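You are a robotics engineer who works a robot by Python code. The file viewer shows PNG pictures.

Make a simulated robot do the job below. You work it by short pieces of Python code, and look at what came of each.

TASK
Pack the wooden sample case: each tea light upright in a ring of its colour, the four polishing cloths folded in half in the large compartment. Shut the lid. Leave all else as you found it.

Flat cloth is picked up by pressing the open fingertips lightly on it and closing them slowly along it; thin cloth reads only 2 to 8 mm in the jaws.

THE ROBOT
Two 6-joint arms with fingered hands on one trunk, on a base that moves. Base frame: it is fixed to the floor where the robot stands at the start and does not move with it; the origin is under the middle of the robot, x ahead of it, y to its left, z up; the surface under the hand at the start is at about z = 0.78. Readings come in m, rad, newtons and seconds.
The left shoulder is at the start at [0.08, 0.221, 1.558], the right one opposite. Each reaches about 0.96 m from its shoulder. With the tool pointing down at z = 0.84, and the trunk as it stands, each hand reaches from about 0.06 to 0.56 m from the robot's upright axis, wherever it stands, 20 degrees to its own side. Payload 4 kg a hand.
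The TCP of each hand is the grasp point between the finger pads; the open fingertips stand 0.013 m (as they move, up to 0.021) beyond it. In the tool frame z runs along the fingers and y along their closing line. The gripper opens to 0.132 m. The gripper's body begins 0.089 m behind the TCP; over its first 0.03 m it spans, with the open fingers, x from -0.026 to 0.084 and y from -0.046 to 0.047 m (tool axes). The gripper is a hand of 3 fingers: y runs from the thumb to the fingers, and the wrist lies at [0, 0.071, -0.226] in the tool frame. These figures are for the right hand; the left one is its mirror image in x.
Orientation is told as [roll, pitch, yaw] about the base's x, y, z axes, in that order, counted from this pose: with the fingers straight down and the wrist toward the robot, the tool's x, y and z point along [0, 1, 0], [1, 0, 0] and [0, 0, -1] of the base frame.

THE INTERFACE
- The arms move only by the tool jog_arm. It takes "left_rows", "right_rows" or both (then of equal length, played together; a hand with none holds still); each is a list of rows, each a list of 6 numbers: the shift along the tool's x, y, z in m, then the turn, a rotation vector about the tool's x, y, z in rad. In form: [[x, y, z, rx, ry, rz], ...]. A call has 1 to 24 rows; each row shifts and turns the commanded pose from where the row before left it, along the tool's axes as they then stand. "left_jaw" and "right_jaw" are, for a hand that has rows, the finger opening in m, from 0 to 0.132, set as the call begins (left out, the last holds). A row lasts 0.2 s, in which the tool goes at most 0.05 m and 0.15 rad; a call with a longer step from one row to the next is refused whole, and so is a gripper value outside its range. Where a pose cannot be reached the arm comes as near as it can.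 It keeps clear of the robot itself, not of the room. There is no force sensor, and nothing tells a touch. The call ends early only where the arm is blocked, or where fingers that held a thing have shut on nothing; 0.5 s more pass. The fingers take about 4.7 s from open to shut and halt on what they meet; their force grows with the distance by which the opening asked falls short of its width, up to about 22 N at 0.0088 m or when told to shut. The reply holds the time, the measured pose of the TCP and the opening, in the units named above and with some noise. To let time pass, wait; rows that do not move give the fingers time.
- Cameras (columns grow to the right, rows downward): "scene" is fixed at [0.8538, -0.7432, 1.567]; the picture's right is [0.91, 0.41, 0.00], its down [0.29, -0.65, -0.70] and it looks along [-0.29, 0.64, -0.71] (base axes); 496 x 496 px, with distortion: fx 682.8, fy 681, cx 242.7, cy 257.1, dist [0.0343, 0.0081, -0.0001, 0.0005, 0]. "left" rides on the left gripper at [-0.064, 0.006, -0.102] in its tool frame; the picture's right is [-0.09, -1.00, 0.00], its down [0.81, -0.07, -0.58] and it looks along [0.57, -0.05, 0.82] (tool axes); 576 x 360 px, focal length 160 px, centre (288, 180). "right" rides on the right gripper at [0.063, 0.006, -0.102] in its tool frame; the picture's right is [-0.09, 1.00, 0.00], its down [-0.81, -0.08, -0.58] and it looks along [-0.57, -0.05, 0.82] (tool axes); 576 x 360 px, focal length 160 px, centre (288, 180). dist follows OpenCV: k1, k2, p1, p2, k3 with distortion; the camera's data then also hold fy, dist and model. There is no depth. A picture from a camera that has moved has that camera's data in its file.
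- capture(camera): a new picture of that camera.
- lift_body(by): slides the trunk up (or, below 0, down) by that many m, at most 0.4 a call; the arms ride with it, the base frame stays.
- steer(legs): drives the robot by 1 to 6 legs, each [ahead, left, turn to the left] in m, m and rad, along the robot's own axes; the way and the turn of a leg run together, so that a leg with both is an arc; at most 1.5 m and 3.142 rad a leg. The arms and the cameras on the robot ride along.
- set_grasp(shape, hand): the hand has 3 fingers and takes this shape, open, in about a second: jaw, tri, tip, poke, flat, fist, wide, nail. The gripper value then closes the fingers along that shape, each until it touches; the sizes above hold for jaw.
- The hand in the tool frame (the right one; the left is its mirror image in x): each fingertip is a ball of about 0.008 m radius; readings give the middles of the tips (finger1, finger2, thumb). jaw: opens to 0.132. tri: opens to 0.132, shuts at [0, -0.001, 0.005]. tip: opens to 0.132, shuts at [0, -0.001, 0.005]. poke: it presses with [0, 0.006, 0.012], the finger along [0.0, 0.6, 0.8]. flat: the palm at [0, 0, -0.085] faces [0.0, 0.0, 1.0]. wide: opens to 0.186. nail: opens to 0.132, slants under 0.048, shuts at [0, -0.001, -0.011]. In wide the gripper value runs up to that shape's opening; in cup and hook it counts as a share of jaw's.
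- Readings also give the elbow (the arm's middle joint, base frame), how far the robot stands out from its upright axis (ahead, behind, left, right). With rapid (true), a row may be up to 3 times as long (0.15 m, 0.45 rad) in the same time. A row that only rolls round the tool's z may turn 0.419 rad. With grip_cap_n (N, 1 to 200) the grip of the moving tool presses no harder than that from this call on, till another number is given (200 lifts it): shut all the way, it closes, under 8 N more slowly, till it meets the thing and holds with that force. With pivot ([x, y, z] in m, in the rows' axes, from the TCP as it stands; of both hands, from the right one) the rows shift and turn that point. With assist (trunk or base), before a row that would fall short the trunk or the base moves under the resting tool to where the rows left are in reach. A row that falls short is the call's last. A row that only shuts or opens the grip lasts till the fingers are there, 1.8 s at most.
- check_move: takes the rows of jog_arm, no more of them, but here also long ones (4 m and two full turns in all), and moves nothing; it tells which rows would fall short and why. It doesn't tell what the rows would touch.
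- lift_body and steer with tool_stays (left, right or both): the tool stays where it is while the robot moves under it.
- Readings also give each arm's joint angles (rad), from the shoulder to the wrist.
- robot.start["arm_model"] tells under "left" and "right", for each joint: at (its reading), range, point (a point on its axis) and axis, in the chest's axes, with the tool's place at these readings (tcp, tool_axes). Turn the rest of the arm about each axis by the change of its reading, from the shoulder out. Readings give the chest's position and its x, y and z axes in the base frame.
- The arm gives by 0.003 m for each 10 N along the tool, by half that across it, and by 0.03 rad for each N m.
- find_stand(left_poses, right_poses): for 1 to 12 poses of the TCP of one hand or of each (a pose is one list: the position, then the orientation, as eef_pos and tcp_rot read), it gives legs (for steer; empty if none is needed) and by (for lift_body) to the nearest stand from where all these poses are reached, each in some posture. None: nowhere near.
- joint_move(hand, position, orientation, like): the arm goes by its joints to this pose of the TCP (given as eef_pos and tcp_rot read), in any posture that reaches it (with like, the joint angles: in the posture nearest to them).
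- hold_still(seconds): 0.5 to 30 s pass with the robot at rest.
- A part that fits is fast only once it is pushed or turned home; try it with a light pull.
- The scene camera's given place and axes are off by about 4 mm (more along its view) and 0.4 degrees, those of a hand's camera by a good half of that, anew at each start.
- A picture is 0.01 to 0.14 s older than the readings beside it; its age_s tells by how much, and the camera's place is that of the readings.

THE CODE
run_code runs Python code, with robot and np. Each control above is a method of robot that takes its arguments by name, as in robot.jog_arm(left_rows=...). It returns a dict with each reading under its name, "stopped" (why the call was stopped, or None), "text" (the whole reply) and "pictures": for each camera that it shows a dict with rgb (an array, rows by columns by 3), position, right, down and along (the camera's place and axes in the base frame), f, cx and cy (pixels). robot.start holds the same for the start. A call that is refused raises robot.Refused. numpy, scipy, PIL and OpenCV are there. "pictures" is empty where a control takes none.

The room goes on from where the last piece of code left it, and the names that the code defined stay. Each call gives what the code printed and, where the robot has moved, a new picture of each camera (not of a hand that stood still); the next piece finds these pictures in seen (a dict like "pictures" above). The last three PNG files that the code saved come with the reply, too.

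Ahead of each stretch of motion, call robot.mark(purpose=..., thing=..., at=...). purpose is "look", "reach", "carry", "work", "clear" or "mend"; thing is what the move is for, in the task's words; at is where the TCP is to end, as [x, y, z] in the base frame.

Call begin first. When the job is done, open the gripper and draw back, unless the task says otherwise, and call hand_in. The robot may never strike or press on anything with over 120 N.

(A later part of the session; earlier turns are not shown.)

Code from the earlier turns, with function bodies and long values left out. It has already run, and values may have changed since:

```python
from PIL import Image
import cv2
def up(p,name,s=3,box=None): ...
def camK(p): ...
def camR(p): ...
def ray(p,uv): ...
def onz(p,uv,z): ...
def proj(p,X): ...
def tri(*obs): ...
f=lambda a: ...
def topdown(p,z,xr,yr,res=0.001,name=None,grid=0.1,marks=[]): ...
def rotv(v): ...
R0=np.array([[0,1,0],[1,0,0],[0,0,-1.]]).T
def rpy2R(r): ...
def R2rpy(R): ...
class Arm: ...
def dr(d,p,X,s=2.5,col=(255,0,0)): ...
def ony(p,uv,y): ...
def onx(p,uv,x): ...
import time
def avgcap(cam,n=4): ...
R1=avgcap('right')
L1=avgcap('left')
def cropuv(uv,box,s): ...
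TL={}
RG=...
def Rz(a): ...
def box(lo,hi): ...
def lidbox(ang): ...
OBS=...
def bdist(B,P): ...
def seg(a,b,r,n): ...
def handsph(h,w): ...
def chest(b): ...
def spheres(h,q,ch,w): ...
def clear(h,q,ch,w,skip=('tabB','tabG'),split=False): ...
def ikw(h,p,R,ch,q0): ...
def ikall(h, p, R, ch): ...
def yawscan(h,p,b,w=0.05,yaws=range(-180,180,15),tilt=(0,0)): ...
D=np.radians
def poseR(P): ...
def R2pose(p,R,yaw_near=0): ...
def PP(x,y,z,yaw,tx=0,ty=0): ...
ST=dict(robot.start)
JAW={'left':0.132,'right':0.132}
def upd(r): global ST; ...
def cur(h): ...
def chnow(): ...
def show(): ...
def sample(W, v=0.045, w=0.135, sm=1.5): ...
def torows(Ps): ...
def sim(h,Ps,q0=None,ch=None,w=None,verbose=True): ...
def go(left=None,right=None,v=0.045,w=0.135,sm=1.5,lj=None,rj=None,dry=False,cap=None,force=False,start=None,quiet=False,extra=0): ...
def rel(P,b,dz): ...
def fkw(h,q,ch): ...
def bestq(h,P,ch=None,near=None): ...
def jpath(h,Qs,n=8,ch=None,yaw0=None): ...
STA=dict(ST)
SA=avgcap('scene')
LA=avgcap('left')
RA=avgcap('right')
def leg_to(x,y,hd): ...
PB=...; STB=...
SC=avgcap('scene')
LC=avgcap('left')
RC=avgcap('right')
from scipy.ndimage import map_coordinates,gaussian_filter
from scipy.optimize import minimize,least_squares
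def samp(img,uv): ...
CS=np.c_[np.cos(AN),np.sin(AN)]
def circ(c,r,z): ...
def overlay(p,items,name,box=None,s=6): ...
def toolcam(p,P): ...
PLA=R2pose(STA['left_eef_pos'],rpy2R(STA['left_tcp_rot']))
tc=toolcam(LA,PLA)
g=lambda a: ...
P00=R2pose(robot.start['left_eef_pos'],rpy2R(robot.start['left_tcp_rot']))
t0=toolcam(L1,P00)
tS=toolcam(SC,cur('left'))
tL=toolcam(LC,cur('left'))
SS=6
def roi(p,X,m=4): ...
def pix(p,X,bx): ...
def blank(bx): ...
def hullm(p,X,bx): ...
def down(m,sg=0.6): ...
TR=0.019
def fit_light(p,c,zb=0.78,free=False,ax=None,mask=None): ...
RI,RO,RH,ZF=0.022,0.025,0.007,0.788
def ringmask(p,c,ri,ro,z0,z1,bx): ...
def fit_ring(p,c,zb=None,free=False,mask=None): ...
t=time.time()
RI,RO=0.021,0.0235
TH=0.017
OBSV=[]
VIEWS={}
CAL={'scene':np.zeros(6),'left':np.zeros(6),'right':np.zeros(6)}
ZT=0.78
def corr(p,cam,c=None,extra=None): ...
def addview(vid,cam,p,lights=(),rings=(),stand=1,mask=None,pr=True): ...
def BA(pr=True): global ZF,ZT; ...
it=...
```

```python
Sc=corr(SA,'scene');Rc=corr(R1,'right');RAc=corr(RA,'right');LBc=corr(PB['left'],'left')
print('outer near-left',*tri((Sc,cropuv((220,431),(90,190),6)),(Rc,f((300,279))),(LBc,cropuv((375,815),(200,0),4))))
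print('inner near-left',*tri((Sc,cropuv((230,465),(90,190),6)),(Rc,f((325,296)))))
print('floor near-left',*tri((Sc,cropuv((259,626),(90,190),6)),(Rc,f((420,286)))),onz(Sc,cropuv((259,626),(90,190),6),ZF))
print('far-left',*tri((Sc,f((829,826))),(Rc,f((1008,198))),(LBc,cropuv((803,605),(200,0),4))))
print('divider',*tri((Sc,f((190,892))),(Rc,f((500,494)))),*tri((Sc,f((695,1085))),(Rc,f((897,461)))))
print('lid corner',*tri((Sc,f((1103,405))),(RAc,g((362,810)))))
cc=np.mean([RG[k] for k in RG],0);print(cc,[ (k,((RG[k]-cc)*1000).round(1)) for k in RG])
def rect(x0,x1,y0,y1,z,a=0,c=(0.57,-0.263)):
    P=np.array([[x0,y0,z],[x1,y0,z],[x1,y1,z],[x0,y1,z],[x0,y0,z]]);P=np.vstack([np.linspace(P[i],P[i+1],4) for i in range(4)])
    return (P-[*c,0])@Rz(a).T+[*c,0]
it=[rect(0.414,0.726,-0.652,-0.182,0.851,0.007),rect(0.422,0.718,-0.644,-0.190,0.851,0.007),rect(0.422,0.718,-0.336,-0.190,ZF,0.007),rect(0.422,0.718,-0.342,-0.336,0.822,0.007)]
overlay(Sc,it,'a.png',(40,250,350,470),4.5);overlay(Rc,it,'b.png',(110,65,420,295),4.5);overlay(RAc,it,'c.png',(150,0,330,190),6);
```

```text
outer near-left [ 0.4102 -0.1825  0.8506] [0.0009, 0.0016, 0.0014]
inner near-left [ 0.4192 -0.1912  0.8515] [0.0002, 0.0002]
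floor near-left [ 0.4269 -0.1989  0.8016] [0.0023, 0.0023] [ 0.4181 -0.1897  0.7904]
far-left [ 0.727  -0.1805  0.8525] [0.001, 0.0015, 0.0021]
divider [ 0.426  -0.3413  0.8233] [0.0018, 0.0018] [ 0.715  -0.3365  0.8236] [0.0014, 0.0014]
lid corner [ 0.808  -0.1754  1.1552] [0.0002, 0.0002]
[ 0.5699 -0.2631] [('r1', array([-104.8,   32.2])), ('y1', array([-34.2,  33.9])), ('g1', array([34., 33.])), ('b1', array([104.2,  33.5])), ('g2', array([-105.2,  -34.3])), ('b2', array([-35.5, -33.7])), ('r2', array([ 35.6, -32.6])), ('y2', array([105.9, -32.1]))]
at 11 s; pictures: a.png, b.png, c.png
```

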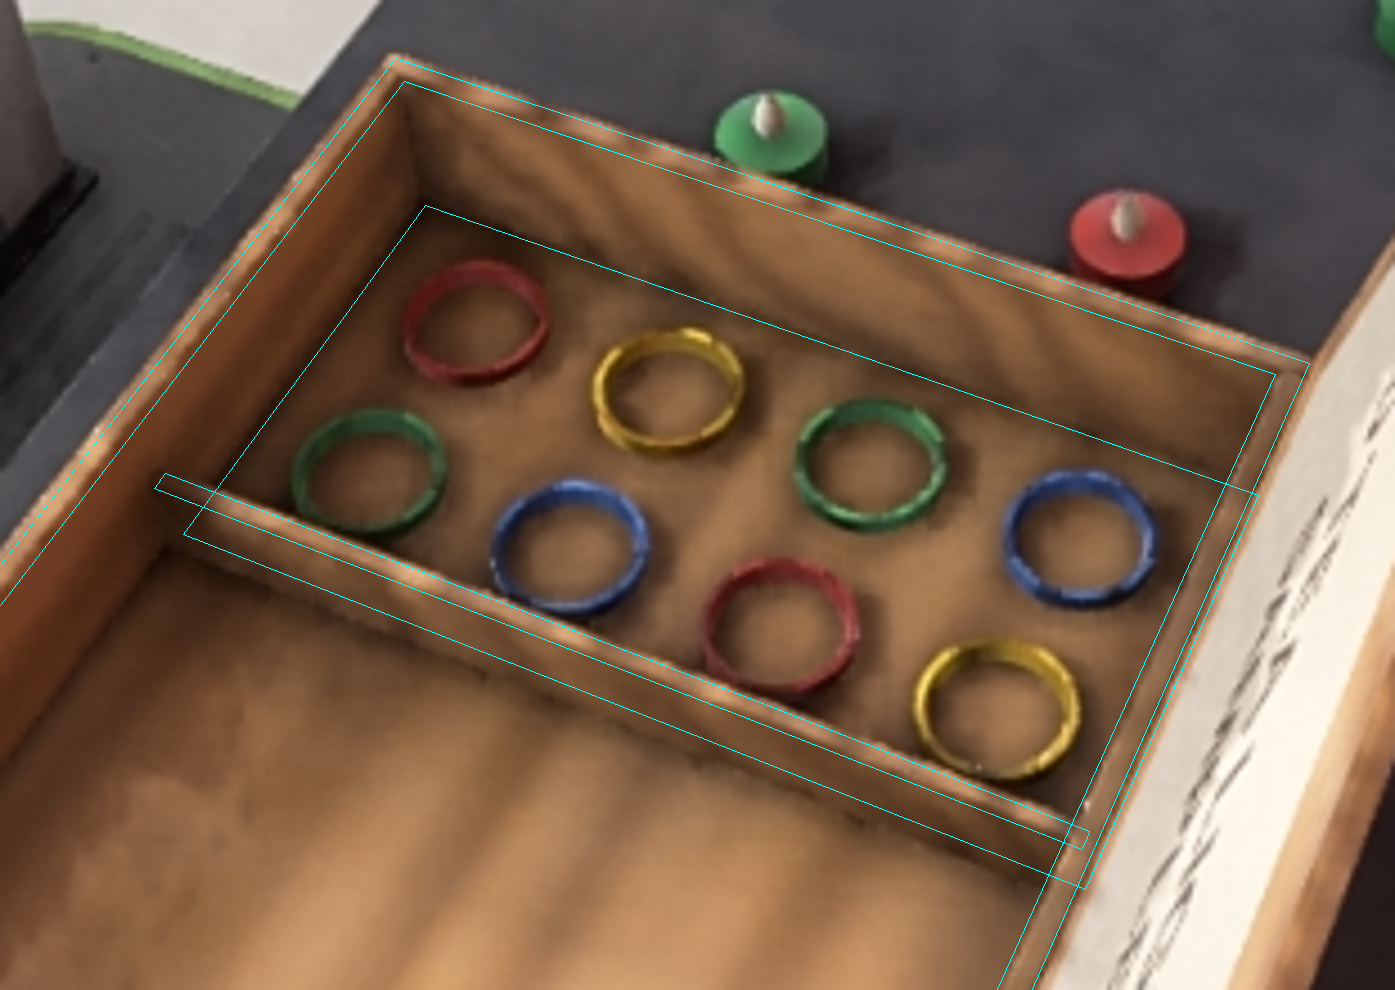

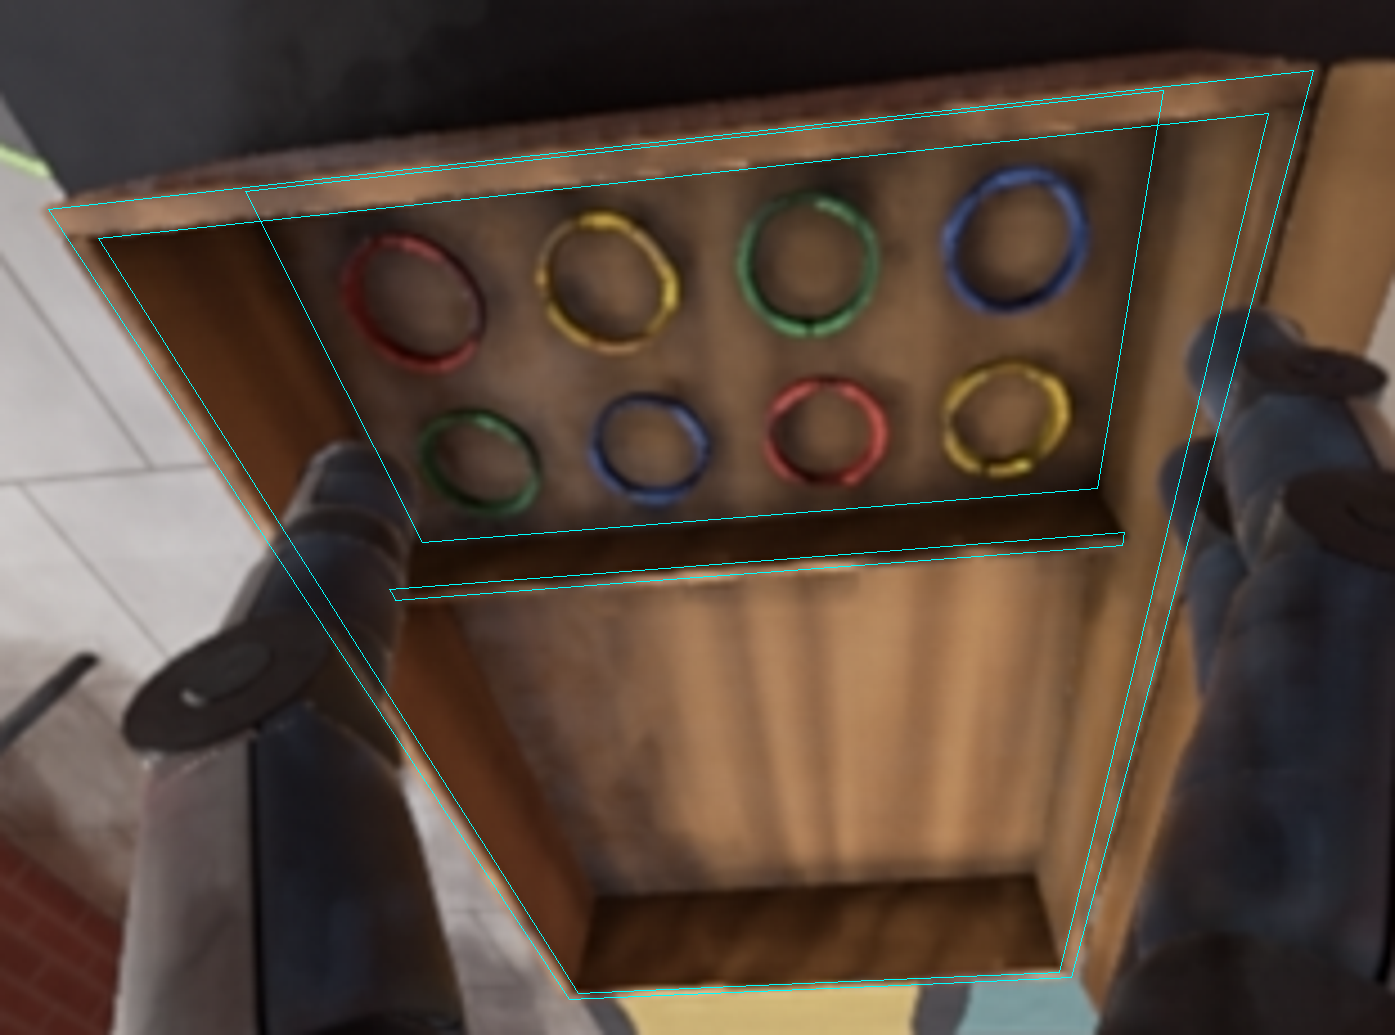

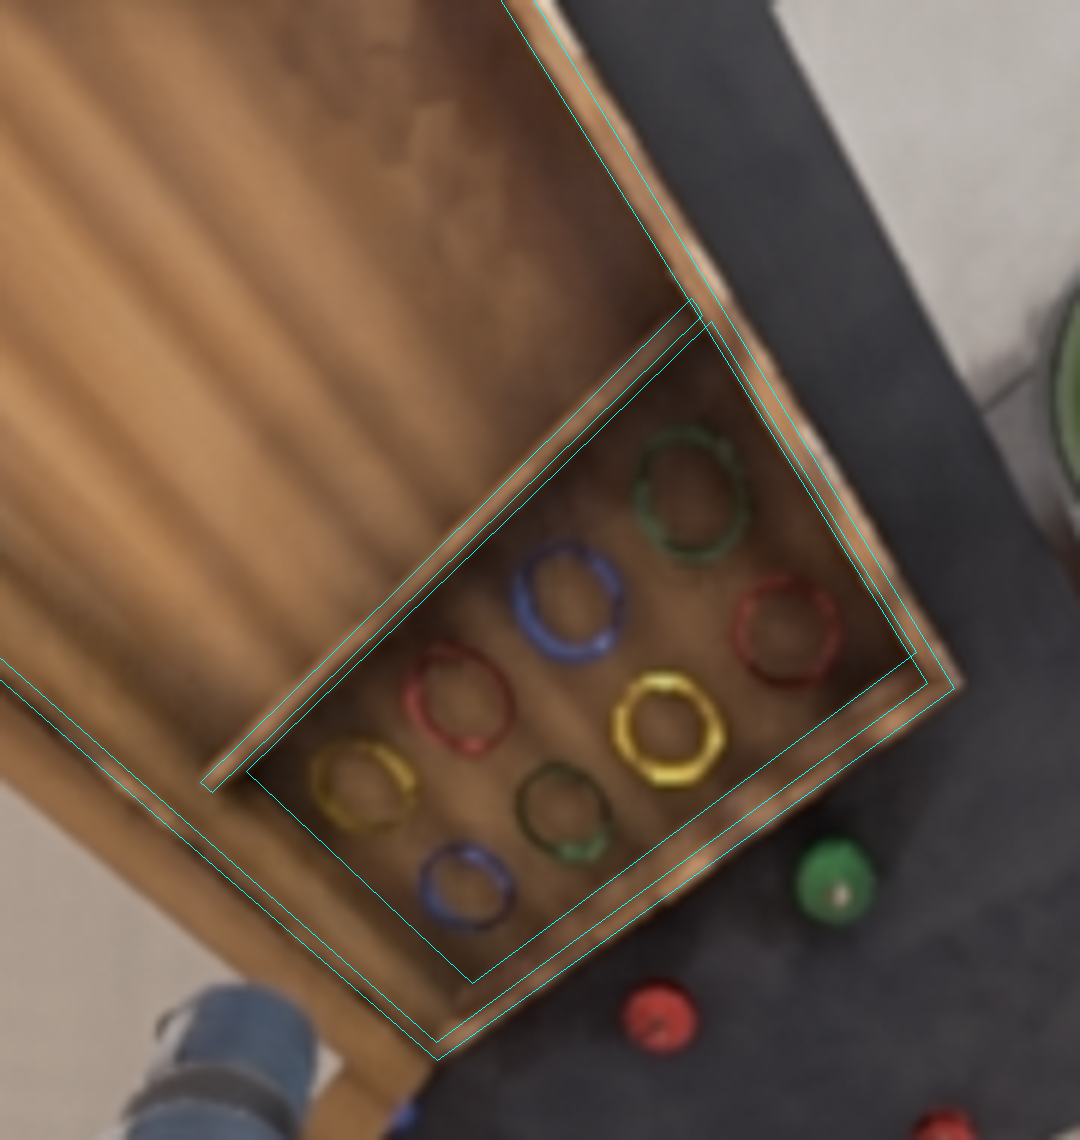

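```python
CA=0.007;CC=np.array([0.570,-0.263,0])
def cbox(lo,hi):
    c,_,h=box(lo,hi);return(Rz(CA)@(c-CC)+CC,Rz(CA),h)
def lidbox(ang):
    u=np.array([-np.cos(ang),0,np.sin(ang)]);n=np.array([np.sin(ang),0,np.cos(ang)])
    c=np.array([0.728,-0.417,0.851])+u*0.158+n*0.005
    return(Rz(CA)@(c-CC)+CC,Rz(CA)@np.array([u,[0,1,0],n]).T,np.array([0.158,0.238,0.005]))
OBS.update({'cL':cbox((0.412,-0.190,0.78),(0.728,-0.182,0.851)),'cR':cbox((0.412,-0.652,0.78),(0.728,-0.644,0.851)),
'cF':cbox((0.412,-0.652,0.78),(0.4205,-0.182,0.851)),'cB':cbox((0.719,-0.652,0.78),(0.728,-0.182,0.851)),'div':cbox((0.42,-0.342,0.78),(0.72,-0.336,0.823)),'lid':lidbox(D(105))})
NF=48
def handsph(h,w):
    m=1 if h=='right' else -1;o=w/2+0.008;L=[]
    pip=np.interp(w,[0,0.04,0.06,0.132],[0.043,0.049,0.0515,0.056]);dip=np.interp(w,[0,0.04,0.06,0.132],[0.025,0.040,0.047,0.066])
    for x,s in((0.012,1),(-0.012,1),(0,-1)):
        e=0.002 if s<0 else 0;a=(x,s*(o+e/4),0.005);b=(x,s*(dip-e/2),-0.023);c=(x,s*(pip+e),-0.053);d=(x,s*0.03,-0.098)
        L+=[seg(a,b,(0.008,0.009),6),seg(b,c,(0.009,0.0105),7),seg(c,d,(0.011,0.012),3)]
    L+=[seg((0,-0.017,-0.113),(0,0.017,-0.113),0.032,3),seg((m*0.035,0.006,-0.112),(m*0.068,0.006,-0.110),0.017,3),seg((0,0,-0.14),(0,0.071,-0.226),0.036,5)]
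    return np.vstack(L)
def clear(h,q,ch,w,skip=('tabB','tabG'),split=False):
    Z=spheres(h,q,ch,w);best=(9,None,None);bf=(9,None,None)
    for k,B in OBS.items():
        dd=bdist(B,Z[:,:3])-Z[:,3]
        if k in skip: dd[:NF]=9
        i=dd[NF:].argmin()+NF;j=dd[:NF].argmin()
        if dd[i]<best[0]:best=(round(float(dd[i]),4),k,int(i))
        if dd[j]<bf[0]:bf=(round(float(dd[j]),4),k,int(j))
    return (best,bf) if split else min(best,bf,key=lambda a:a[0])
def grasp_pose(c,zb,yaw,ta,tb,hg=0.013):
    # ta: wrist lean toward the fingers' side, tb: toward tool x (deg); contact middle at height hg over the light's bottom
    Ry=Rz(D(yaw))@R0;t=D(ta)*Ry[:2,1]+D(tb)*Ry[:2,0];P=np.array([0,0,0,D(yaw),*t]);R=poseR(P)
    P[:3]=np.array([c[0],c[1],zb+hg])-R@np.array([0,0.0005,0.0047]);return P
def contacts(P,zb):
    R=poseR(P);return ((P[:3]+np.array([[0.012,0.025,0.005],[-0.012,0.025,0.005],[0,-0.026,0.004]])@R.T)[:,2]-zb)*1000
def scan(c,zb,yaws,tas,tbs,w=0.042,top=6,rise=0.07):
    out=[];ch=chnow()
    for y in yaws:
      for ta in tas:
        for tb in tbs:
            P=grasp_pose(c,zb,y,ta,tb);ct=contacts(P,zb)
            if ct.max()-ct.min()>7: continue
            q,mg=bestq('left',P)
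            if q is None or mg<0.05: continue
            P2=P.copy();P2[2]+=rise;q2,mg2=bestq('left',P2)
            if mg2<0.03: continue
            a,fg=clear('left',q,ch,w,split=True)
            out.append((round(min(fg[0],a[0]-0.008,0.007)-0.0005*(ct.max()-ct.min()),4),y,ta,tb,fg[:2],a[:2],round(float(min(mg,mg2)),2),ct.round(0)))
    out.sort(key=lambda o:-o[0])
    for o in out[:top]:print('  ',o)
for k in RG:
    print(k);scan(RG[k],ZF+0.003,range(20,200,10),(-6,-3,0,3,6),(-15,-10,-5,0,5,10,15),top=3)
```

```text
r1
   (np.float64(-0.0059), 160, -6, -10, (-0.0027, 'cF'), (0.043, 'cL'), 0.36, array([17., 13., 11.]))
   (np.float64(-0.006), 150, -6, -5, (-0.0033, 'cL'), (0.0473, 'cL'), 0.3, array([16., 14., 11.]))
   (np.float64(-0.0062), 140, -6, 0, (-0.004, 'cL'), (0.0511, 'cL'), 0.13, array([15., 15., 11.]))
y1
   (np.float64(0.0065), 170, 0, 0, (0.0092, 'cL'), (0.0495, 'cL'), 0.5, array([13., 13., 14.]))
   (np.float64(0.0065), 180, 0, 0, (0.0169, 'cL'), (0.0508, 'cL'), 0.41, array([13., 13., 14.]))
   (np.float64(0.0065), 190, 0, 0, (0.0212, 'cL'), (0.0496, 'cL'), 0.32, array([13., 13., 14.]))
g1
   (np.float64(0.0065), 170, 0, 0, (0.0106, 'cL'), (0.0502, 'cL'), 0.42, array([13., 13., 14.]))
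   (np.float64(0.0065), 180, 0, 0, (0.0182, 'cL'), (0.0515, 'cL'), 0.49, array([13., 13., 14.]))
   (np.float64(0.0065), 190, 0, 0, (0.0226, 'cL'), (0.0502, 'cL'), 0.41, array([13., 13., 14.]))
b1
   (np.float64(-0.0047), 130, -3, 15, (-0.0016, 'cL'), (0.0293, 'lid'), 0.09, array([11., 17., 12.]))
   (np.float64(-0.0052), 130, -6, 10, (-0.002, 'cL'), (0.0163, 'lid'), 0.11, array([13., 17., 11.]))
   (np.float64(-0.0058), 160, 3, 15, (-0.0024, 'cB'), (0.0379, 'lid'), 0.17, array([ 8., 15., 15.]))
g2
   (np.float64(0.0024), 50, 0, 0, (0.0029, 'div'), (0.0481, 'cF'), 0.21, array([13., 13., 14.]))
   (np.float64(0.0023), 50, 3, 0, (0.0041, 'div'), (0.0505, 'cF'), 0.22, array([11., 11., 15.]))
   (np.float64(0.002), 50, 6, 0, (0.0052, 'div'), (0.0527, 'cF'), 0.23, array([10., 10., 16.]))
b2
   (np.float64(0.0065), 40, 0, 0, (0.0073, 'div'), (0.0731, 'div'), 0.06, array([13., 13., 14.]))
   (np.float64(0.0065), 140, 0, 0, (0.007, 'div'), (0.0698, 'cL'), 0.1, array([13., 13., 14.]))
   (np.float64(0.0065), 150, 0, 0, (0.0121, 'div'), (0.0664, 'cL'), 0.28, array([13., 13., 14.]))
r2
   (np.float64(0.0065), 40, 0, 0, (0.0077, 'div'), (0.0604, 'lid'), 0.04, array([13., 13., 14.]))
   (np.float64(0.0065), 150, 0, 0, (0.0126, 'div'), (0.0662, 'cL'), 0.17, array([13., 13., 14.]))
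   (np.float64(0.0065), 160, 0, 0, (0.0184, 'div'), (0.064, 'cL'), 0.35, array([13., 13., 14.]))
y2
   (np.float64(0.002), 50, -3, 15, (0.0051, 'div'), (0.0296, 'lid'), 0.3, array([11., 17., 12.]))
   (np.float64(0.0015), 50, 0, 15, (0.0046, 'cB'), (0.0256, 'lid'), 0.3, array([10., 16., 14.]))
   (np.float64(0.0014), 50, -3, 10, (0.0035, 'cB'), (0.0205, 'lid'), 0.24, array([12., 16., 12.]))
at 11 s; pictures: none, as the robot has not moved
```

```python
G=grasp_pose(TL['R2'],ZT,115,2,0);P=G.copy();P[2]+=0.032
robot.mark(purpose="reach",thing="red tea light",at=[float(x) for x in G[:3]])
go([P]);show()
p=avgcap('left',2);addview('L2','left',p,['R2','G2']);BA()
overlay(corr(p,'left'),[circ(TL['R2'],TR,ZT+TH),circ(TL['R2'],TR,ZT)],'a.png',(200,90,380,220),7);
```

```text
sim left: rows 5 err 0.0000 margin (0.177, 3, 1) dq 0.15 arm (0.1313, 'tabB', 50, 5) fingers (0.1878, 'cL', 45, 5) qend [ 0.93 -0.26  0.    2.14  0.72 -1.67  1.93]
  off left [-1.2  0.5 -1.1 -0.2  3.6  1.8]
t 13.0 stopped None base [0.056, -0.0533, -0.69] chest [0.057, -0.0529, 1.3606]
  left [0.5597 0.061  0.8298] [115.   -0.6   1.9] w 0.0593 q [ 0.94 -0.27  0.    2.14  0.72 -1.67  1.91]
  right [ 0.2403 -0.5174  0.9594] [110.3   0.2   0.2] w 0.1318 q [-0.06 -0.05  0.    2.36 -0.36 -1.68 -2.72]
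L2 {'R2': array([-0.5,  1.3]), 'G2': array([-0.9,  0.9])}
scene [-3.  -2.5 -3.4 -3.1  0.7  1.5]
left [ 0.4 -0.9  0.6 -3.8  0.6 -2.5]
right [ 2.8  0.9  1.3 -4.   2.2  2.7]
sig left [1.3 1.4 1.4 1.9 2.1 2.5] zt 0.7808 zf 0.79 [1.5 1.6 1.3 1.3] stand0 [-0.0001 -0.0009  0.0004]
{'S': 0.17, 'R1': 0.2, 'RA': 0.59, 'LA': 0.09, 'LC': 0.14, 'LB': 0.15, 'L2': 0.08}
{'G2': array([0.7028, 0.0343]), 'Y1': array([0.8926, 0.0531]), 'B1': array([ 0.8045, -0.058 ]), 'B2': array([ 0.8225, -0.1624]), 'Y2': array([ 0.8697, -0.2238]), 'R2': array([0.5611, 0.062 ]), 'G1': array([ 0.5161, -0.1185]), 'R1': array([ 0.6448, -0.1118])}
{'r1': array([ 0.4653, -0.2303]), 'y1': array([ 0.536 , -0.2287]), 'g1': array([ 0.6043, -0.2295]), 'b1': array([ 0.6746, -0.2291]), 'g2': array([ 0.4649, -0.2969]), 'b2': array([ 0.5347, -0.2963]), 'r2': array([ 0.6058, -0.2953]), 'y2': array([ 0.6762, -0.2947])}
at 13 s; pictures: scene, left, a.png
```

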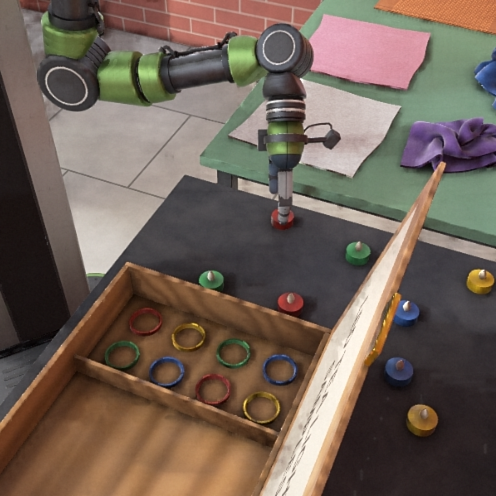

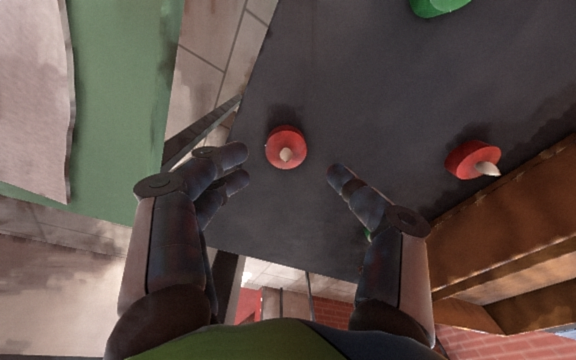

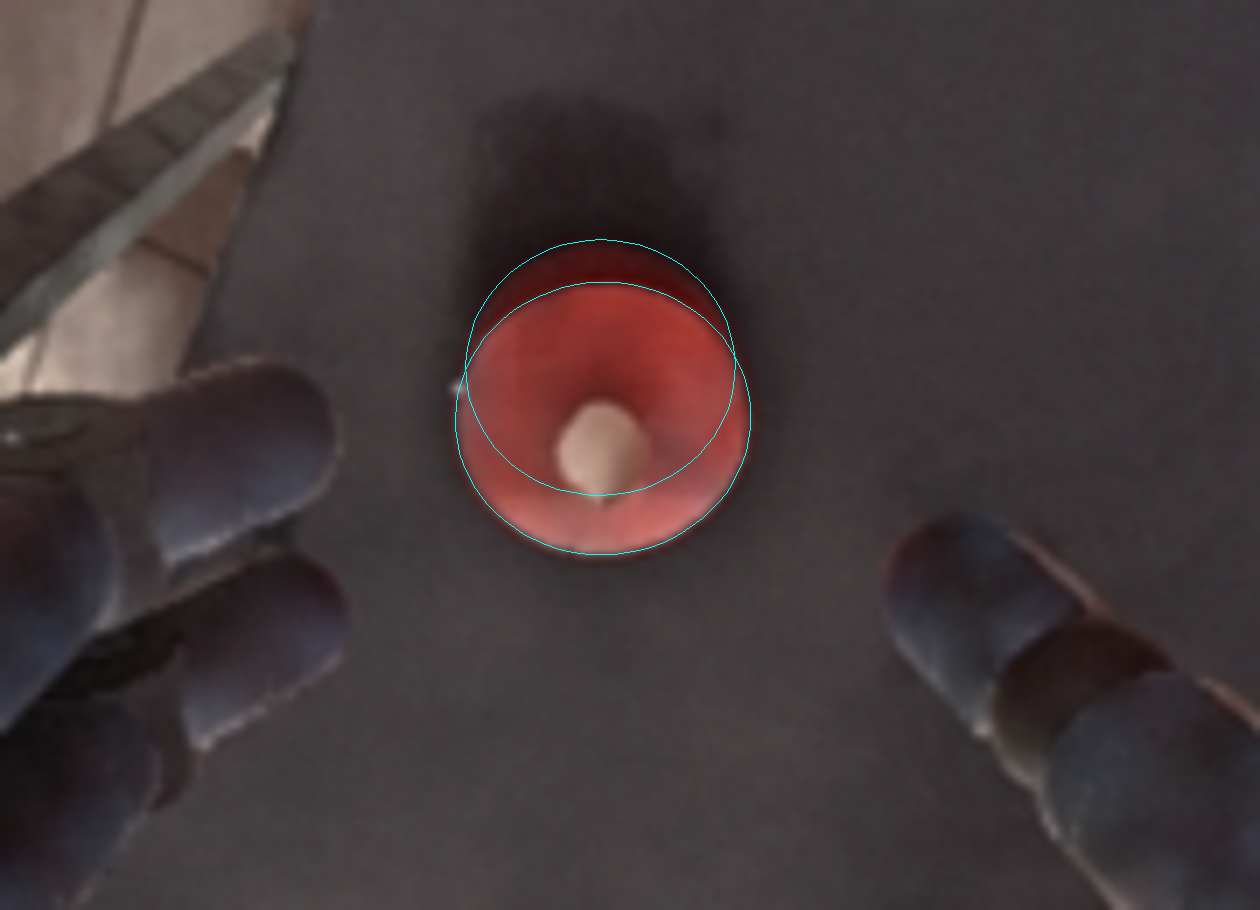

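```python
pr=robot.capture(camera='right')['pictures']['right'];print((pr['position']-RC['position'])*1000,(pr['along']-RC['along'])*1000)
MOUNT={'left':[],'right':[]}
def addmount(h,p,P):
    t=toolcam(p,P);MOUNT[h].append((t['position'],camR(t)))
addmount('left',L1,P00);addmount('left',LA,PLA);addmount('left',p,cur('left'))
addmount('left',PB['left'],R2pose(STB['left_eef_pos'],rpy2R(STB['left_tcp_rot'])))
print([m[0] for m in MOUNT['left']])
def grip(h,w,cap=None,n=1):
    hs=['left','right'] if h=='both' else [h];kw={}
    for k in hs: kw[k+'_rows']=[[0.]*6]*n;kw[k+'_jaw']=w;JAW[k]=w
    if cap: kw['grip_cap_n']=cap
    r=upd(robot.jog_arm(**kw));print('grip',[r[k+'_width'] for k in hs],r['stopped'],r['t']);return r
G=grasp_pose(TL['R2'],ZT,115,2,0)
go([G],v=0.03,lj=0.05);show()
p=robot.capture(camera='left')['pictures']['left'];addmount('left',p,cur('left'))
fl=fit_light(corr(p,'left'),TL['R2'],ZT);print('light',fl,TL['R2'])
if np.linalg.norm(fl[:2]-TL['R2'])<0.003:
    grip('left',0.025,8);show();print(ST['left_fingertips'])
p=avgcap('left',2)
overlay(corr(p,'left'),[circ(TL['R2'],TR,ZT+TH),circ(TL['R2'],TR,ZT)],'a.png',(200,90,380,240),7);
```

```text
[-0.4  0.1 -0.5] [0.1 0.1 0.2]
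[array([-0.0639,  0.0059, -0.1019]), array([-0.0632,  0.0061, -0.1019]), array([-0.0631,  0.0056, -0.1019]), array([-0.063 ,  0.0055, -0.1021])]
 sim left: rows 3 err 0.0001 margin (0.355, 5, 1) dq 0.04 arm (0.0988, 'tabB', 50, 3) fingers (0.1869, 'cL', 45, 3) qend [ 0.93 -0.27  0.    2.05  0.71 -1.6   1.86]
  off left [ 0.  -0.3  0.2 -0.  -4.6 -2. ]
t 14.2 stopped None base [0.056, -0.0533, -0.69] chest [0.0571, -0.0529, 1.3606]
  left [0.5613 0.0614 0.7987] [115.   -1.1   1.7] w 0.0491 q [ 0.94 -0.28  0.    2.05  0.72 -1.59  1.85]
  right [ 0.2404 -0.5174  0.9593] [110.3   0.2   0.2] w 0.1318 q [-0.06 -0.05  0.    2.36 -0.36 -1.68 -2.72]
light [ 0.561   0.062  12.9901] [0.5611 0.062 ]
grip [0.033] None 15.2
t 15.2 stopped None base [0.056, -0.0533, -0.69] chest [0.0571, -0.0529, 1.3606]
  left [0.5612 0.0614 0.7988] [115.   -1.1   1.7] w 0.033 q [ 0.94 -0.28  0.    2.06  0.72 -1.59  1.85]
  right [ 0.2404 -0.5174  0.9593] [110.3   0.2   0.2] w 0.1318 q [-0.06 -0.05  0.    2.36 -0.36 -1.68 -2.72]
[[-0.011, 0.0241, 0.0043], [0.0117, 0.0239, 0.0049], [0.0004, -0.0231, 0.0038]]
at 15 s; pictures: scene, left, a.png
```

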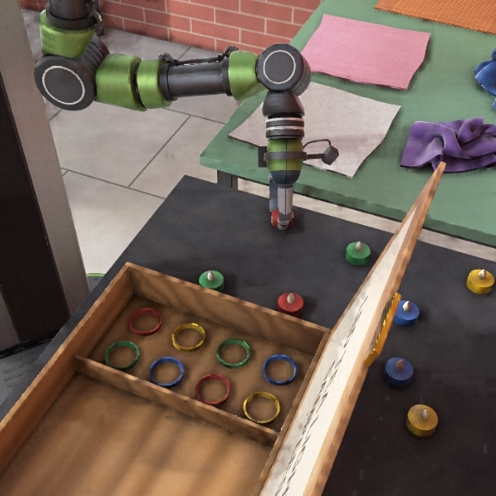

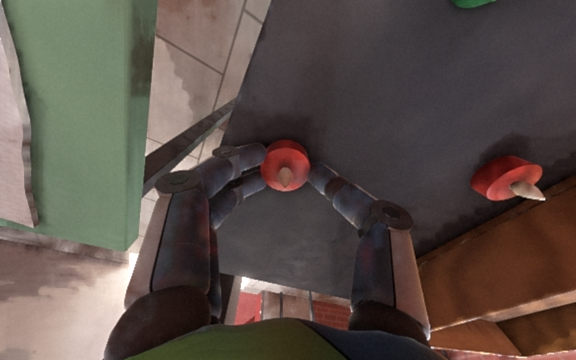

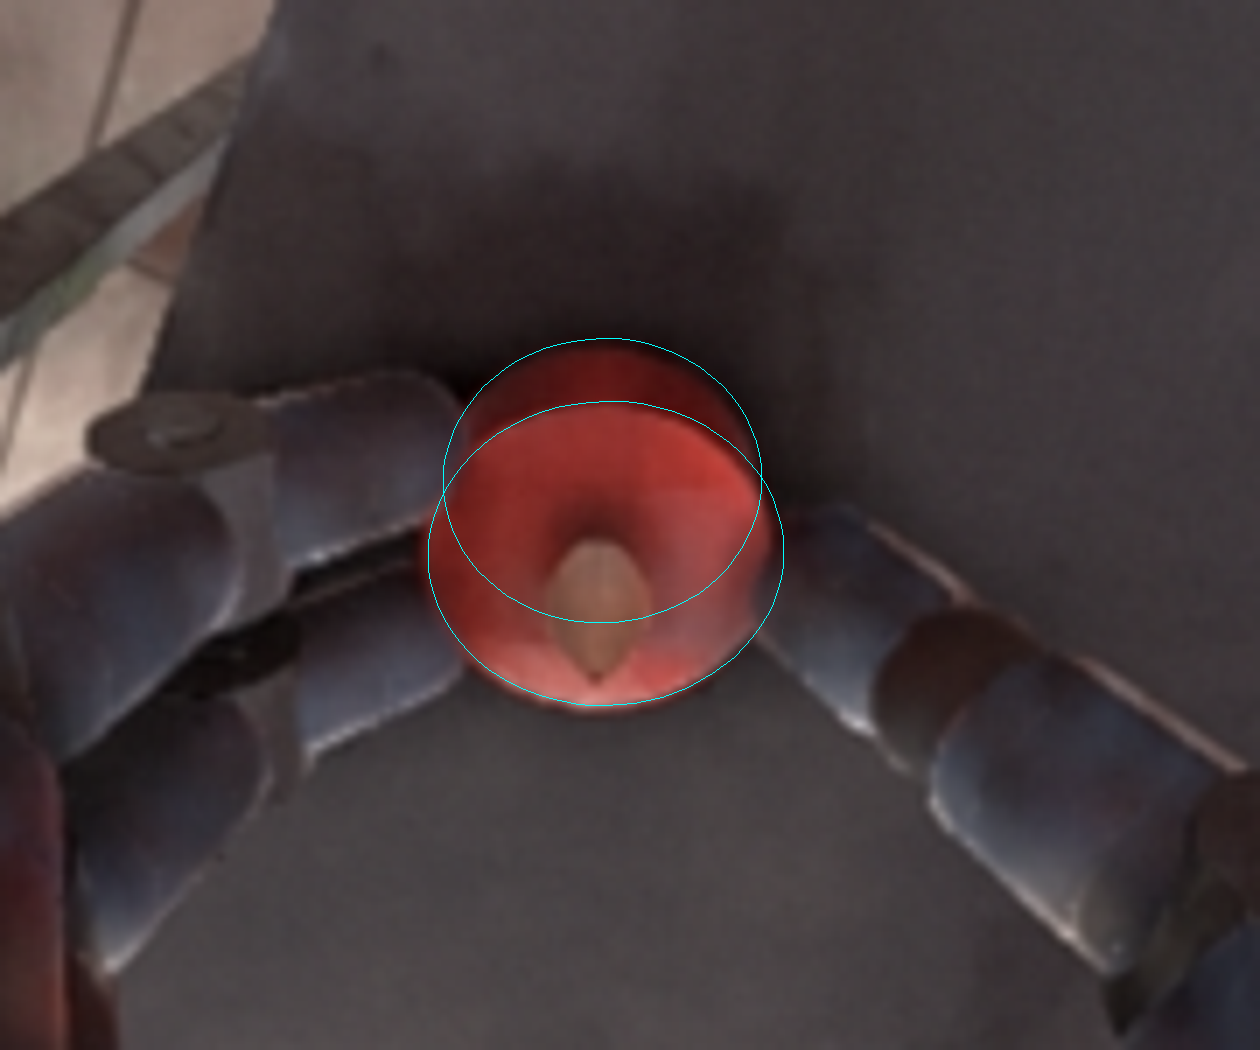

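```python
HELD={}
def note_held(k):
    p=corr(robot.capture(camera='left')['pictures']['left'],'left');fl=fit_light(p,TL[k],ZT);P=cur('left');R=poseR(P)
    b=np.array([*fl[:2],ZT])
    HELD.update(k=k,tool=R.T@(b-P[:3]),up=R.T@[0,0,1.],cam=camR(p)@(b-p['position']),cup=camR(p)@[0,0,1.])
    print('held',k,'bottom in tool',HELD['tool']*1000,'moved',(fl[:2]-TL[k])*1000)
def place_pose(c,zb,yaw,ta,tb):
    P=grasp_pose(c,zb,yaw,ta,tb);P[:3]=np.array([c[0],c[1],zb])-poseR(P)@HELD['tool'];return P
def light_now(p):  # bottom centre and axis of held light from a corrected picture's pose
    return p['position']+camR(p).T@HELD['cam'],camR(p).T@HELD['cup']
def light_wire(p):
    b,u=light_now(p);e1=np.cross(u,[1,0,0]);e1/=np.linalg.norm(e1);e2=np.cross(u,e1)
    return [b+u*z+TR*(CS[:,:1]*e1+CS[:,1:]*e2) for z in(0,TH)]
def handmask(p,w,light=True):
    # True where the hand and held light do not cover the picture
    P=cur('left');H=handsph('left',w)[:NF];X=H[:,:3]@poseR(P).T+P[:3];m=np.zeros(p['rgb'].shape[:2],np.uint8)
    for x,r in zip(X,H[:,3]):
        d=x-p['position'];L=np.linalg.norm(d);d/=L
        if d@p['along']<0.35: continue
        e1=np.cross(d,[1,0,0.1]);e1/=np.linalg.norm(e1);e2=np.cross(d,e1)
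        cv2.fillConvexPoly(m,cv2.convexHull(np.round(proj(p,x+(r+0.004)*(CS[::4,:1]*e1+CS[::4,1:]*e2))).astype(np.int32)),1)
    if light: cv2.fillConvexPoly(m,cv2.convexHull(np.round(proj(p,np.vstack(light_wire(p)))).astype(np.int32)),1)
    return cv2.dilate(m,np.ones((5,5),np.uint8))==0
def visfrac(p,mask,X):
    uv=np.round(proj(p,X)).astype(int);ok=(uv[:,0]>2)&(uv[:,0]<573)&(uv[:,1]>2)&(uv[:,1]<357)
    v=np.zeros(len(X),bool);v[ok]=mask[uv[ok,1],uv[ok,0]]
    o=p['position']
    for t in np.linspace(0.05,0.6,45):
        Y=X+(o-X)*t
        for k in('cL','cF','cB','div','lid'): v&=bdist(OBS[k],Y)>0.001
    return v.mean()
note_held('R2')
c=cur('left');H=place_pose(RG['r2'],0.868,47,2,0)
W=[c+[0,0,0.06,0,0,0],PP(0.585,-0.14,0.90,78,-5,0),H]
go(W,dry=True)
for zb in(0.83,0.793):
    P=place_pose(RG['r2'],zb,47,2,0);q,mg=bestq('left',P);print(zb,mg,clear('left',q,chnow(),0.041,split=True))
```

```text
held R2 bottom in tool [ 0.4268  2.5415 17.9503] moved [-1.0219  1.0356]
 sim left: rows 12 err 0.0000 margin (0.107, 5, 12) dq 0.14 arm (0.078, 'lid', 59, 12) fingers (0.0292, 'cL', 0, 9) qend [ 0.04  0.37  0.    1.56  0.78 -1.9   1.75]
0.83 0.18025239484289357 ((0.0692, 'lid', 59), (0.0194, 'div', 32))
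0.793 0.2557053341799882 ((0.0606, 'lid', 59), (0.0048, 'div', 35))
at 15 s; pictures: none, as the robot has not moved
```

```python
NV=[0]
def look_rings(excl=(),ba=True,name='a.png',tgt=None,pr=False):
    p=avgcap('left',2);q=corr(p,'left');m=handmask(q,ST['left_width'])
    ks=[k for k in RG if k not in excl and visfrac(q,m,circ(RG[k],0.022,ZF+0.004))>0.6]
    NV[0]+=1;addview('H%d'%NV[0],'left',p,[],ks,mask=m)
    if ba: BA(pr)
    q=corr(p,'left');it=[circ(RG[k],r,ZF+RH) for k in ks for r in(RI,RO)]+light_wire(q)
    overlay(q,it,name,(170,40,410,240),5.5);return q,m
robot.mark(purpose="carry",thing="red tea light",at=[float(x) for x in place_pose(RG['r2'],0.793,47,2,0)[:3]])
go(W);show()
q,m=look_rings(pr=True)
print(fit_ring(q,RG['r2'],free=True,mask=m))
```

```text
sim left: rows 12 err 0.0000 margin (0.107, 5, 12) dq 0.14 arm (0.078, 'lid', 59, 12) fingers (0.0292, 'cL', 0, 9) qend [ 0.04  0.37  0.    1.56  0.78 -1.9   1.75]
  off left [ 0.8 -0.4 -0.9 -0.3  3.6  0.9]
t 18.1 stopped None base [0.056, -0.0533, -0.69] chest [0.0576, -0.0535, 1.3606]
  left [ 0.6057 -0.2974  0.8851] [47.   1.6  1.5] w 0.033 q [ 0.04  0.36  0.    1.56  0.78 -1.9   1.75]
  right [ 0.2406 -0.5177  0.9591] [110.3   0.2   0.2] w 0.1318 q [-0.06 -0.05  0.    2.36 -0.36 -1.68 -2.72]
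H1 {'r1': array([-1.1,  0.2]), 'b1': array([-0.3, -0. ]), 'y2': array([-0. , -0.7])}
scene [-3.1 -2.6 -3.9 -3.2  0.5  1.9]
left [ 0.1 -0.8  0.9 -3.4  0.9 -2.3]
right [ 2.9  1.   1.1 -4.   2.   2.6]
sig left [1.  1.2 1.2 1.8 2.1 2.4] zt 0.7807 zf 0.7901 [1.5 1.5 1.1 1. ] stand0 [ 0.0001 -0.0009  0.0006]
{'S': 0.15, 'R1': 0.22, 'RA': 0.59, 'LA': 0.1, 'LC': 0.13, 'LB': 0.14, 'L2': 0.08, 'H1': 0.08}
{'G2': array([0.7027, 0.0343]), 'Y1': array([0.8925, 0.053 ]), 'B1': array([ 0.8043, -0.058 ]), 'B2': array([ 0.8224, -0.1626]), 'Y2': array([ 0.8696, -0.224 ]), 'R2': array([0.5609, 0.062 ]), 'G1': array([ 0.5158, -0.1186]), 'R1': array([ 0.6446, -0.1119])}
{'r1': array([ 0.465 , -0.2304]), 'y1': array([ 0.5358, -0.2288]), 'g1': array([ 0.6041, -0.2297]), 'b1': array([ 0.6743, -0.2292]), 'g2': array([ 0.4646, -0.297 ]), 'b2': array([ 0.5344, -0.2964]), 'r2': array([ 0.6056, -0.2955]), 'y2': array([ 0.6761, -0.2951])}
[ 0.6039 -0.2951 -1.4525  1.3944 -6.973   1.5255]
at 18 s; pictures: scene, left, a.png
```

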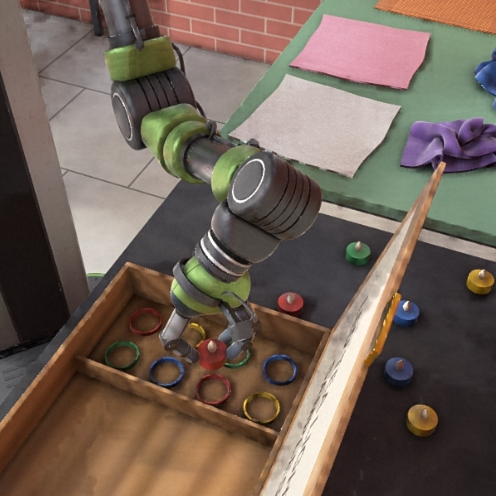

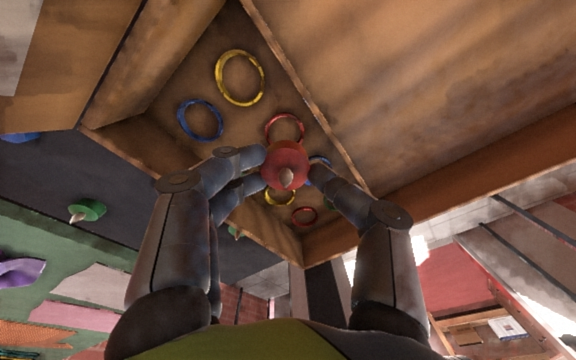

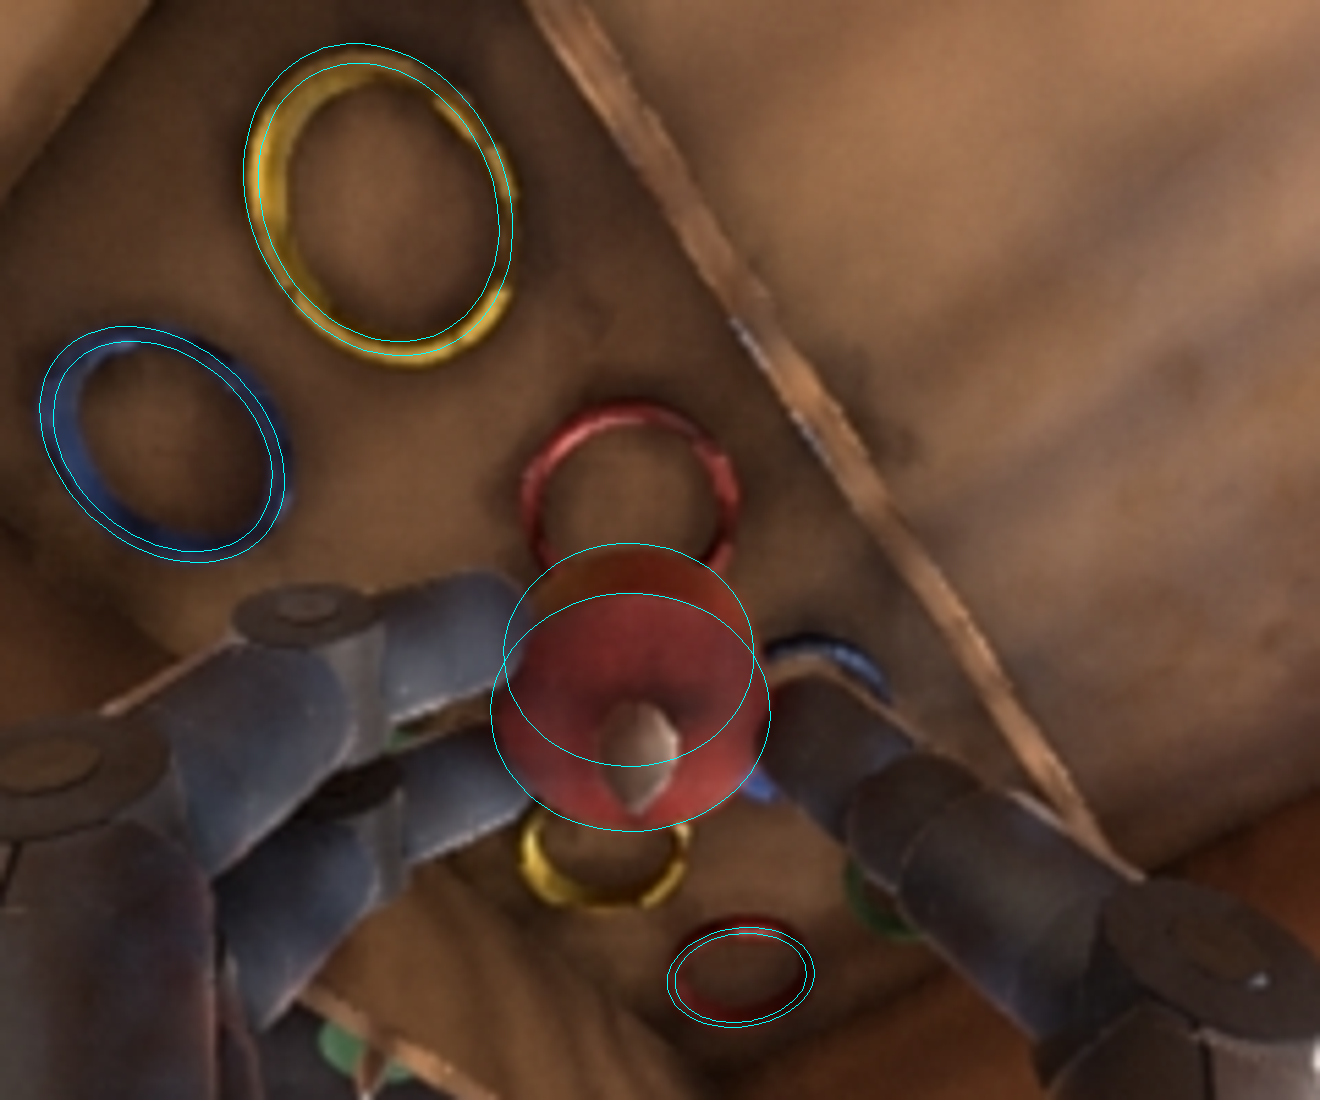

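```python
RO=0.024
def check_ring(k,name='a.png'):
    p=avgcap('left',2);q=corr(p,'left');b,u=light_now(q)
    print('light bottom',b,'off ring mm',((b[:2]-RG[k])*1000).round(1),'tilt',np.degrees(u[:2]).round(1))
    I=overlay(q,[circ(RG[j],r,ZF+RH) for j in RG if np.linalg.norm(RG[j]-RG[k])<0.11 for r in(RI,RO)]+light_wire(q),None,(215,105,360,225),6)
    s=corr(avgcap('scene',2),'scene');uv=proj(s,[*RG[k],0.81])[0].round().astype(int)
    J=overlay(s,[circ(RG[k],RO,ZF+RH)],None,(uv[0]-55,uv[1]-70,uv[0]+55,uv[1]+50),6)
    K=Image.new('RGB',(I.width+J.width,I.height));K.paste(I,(0,0));K.paste(J,(I.width,0));K.save(name)
    return b,q
P=place_pose(RG['r2'],0.802,47,2,0)
go([P],v=0.035);b,q=check_ring('r2')
```

```text
sim left: rows 4 err 0.0001 margin (0.123, 5, 1) dq 0.05 arm (0.063, 'lid', 59, 4) fingers (0.012, 'div', 34, 4) qend [ 0.04  0.34  0.    1.41  0.75 -1.77  1.62]
  off left [ 0.7  0.   0.4  1.7 -2.7 -2.8]
light bottom [ 0.6066 -0.2956  0.8022] off ring mm [ 1.  -0.1] tilt [ 0.1 -0.2]
at 19 s; pictures: scene, left, a.png
```

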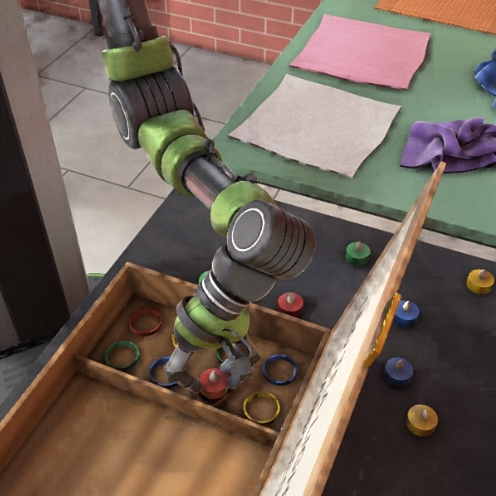

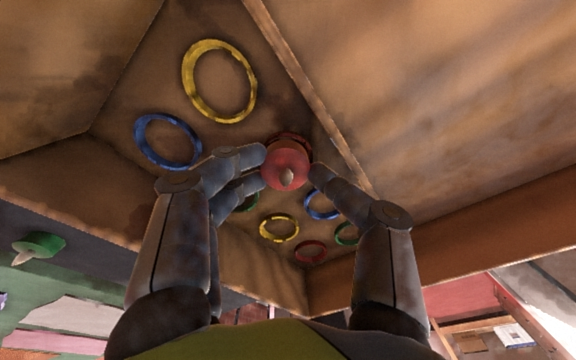

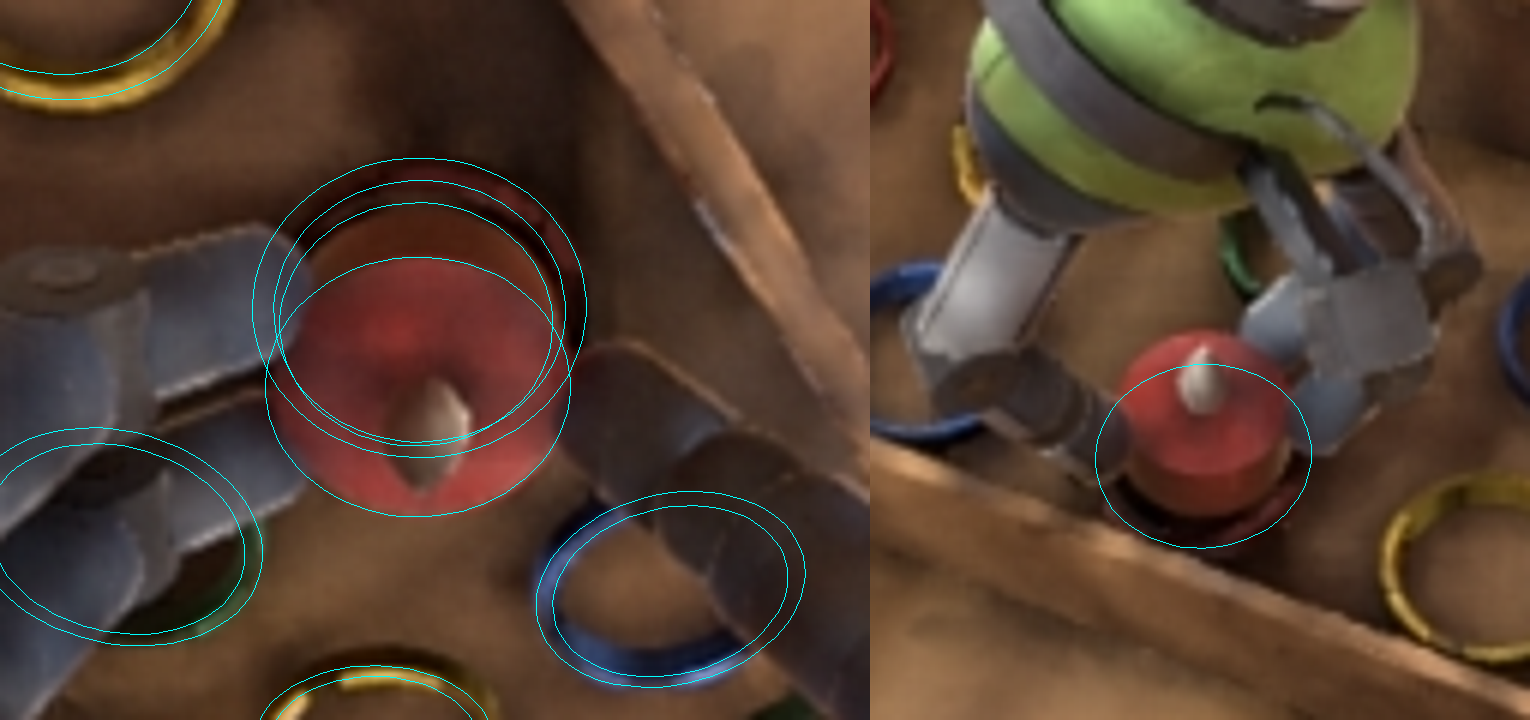

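```python
def nudge(h,d,n=1,**kw):
    R=poseR(cur(h));s=R.T@np.array(d,float)/n
    return upd(robot.jog_arm(**{h+'_rows':[[*map(float,s),0.,0.,0.]]*n},**kw))
def seat(k,b,zb=0.7935,ow=0.042):
    d=np.r_[(RG[k]-b[:2])*0.7,zb-b[2]];nudge('left',d,1)
    b2,q=check_ring(k,'a.png');return b2
b2=seat('r2',b)
if abs(b2[2]-0.7935)<0.002:
    robot.mark(purpose="clear",thing="red tea light",at=[float(x) for x in cur('left')[:3]+[0,0,0.075]])
    grip('left',0.042);check_ring('r2','b.png')
```

```text
light bottom [ 0.6058 -0.2954  0.794 ] off ring mm [0.2 0.1] tilt [ 0.  -0.2]
grip [0.0421] None 21.2
light bottom [ 0.6057 -0.2951  0.7938] off ring mm [0.1 0.3] tilt [ 0.  -0.2]
at 21 s; pictures: scene, left, a.png, b.png
```

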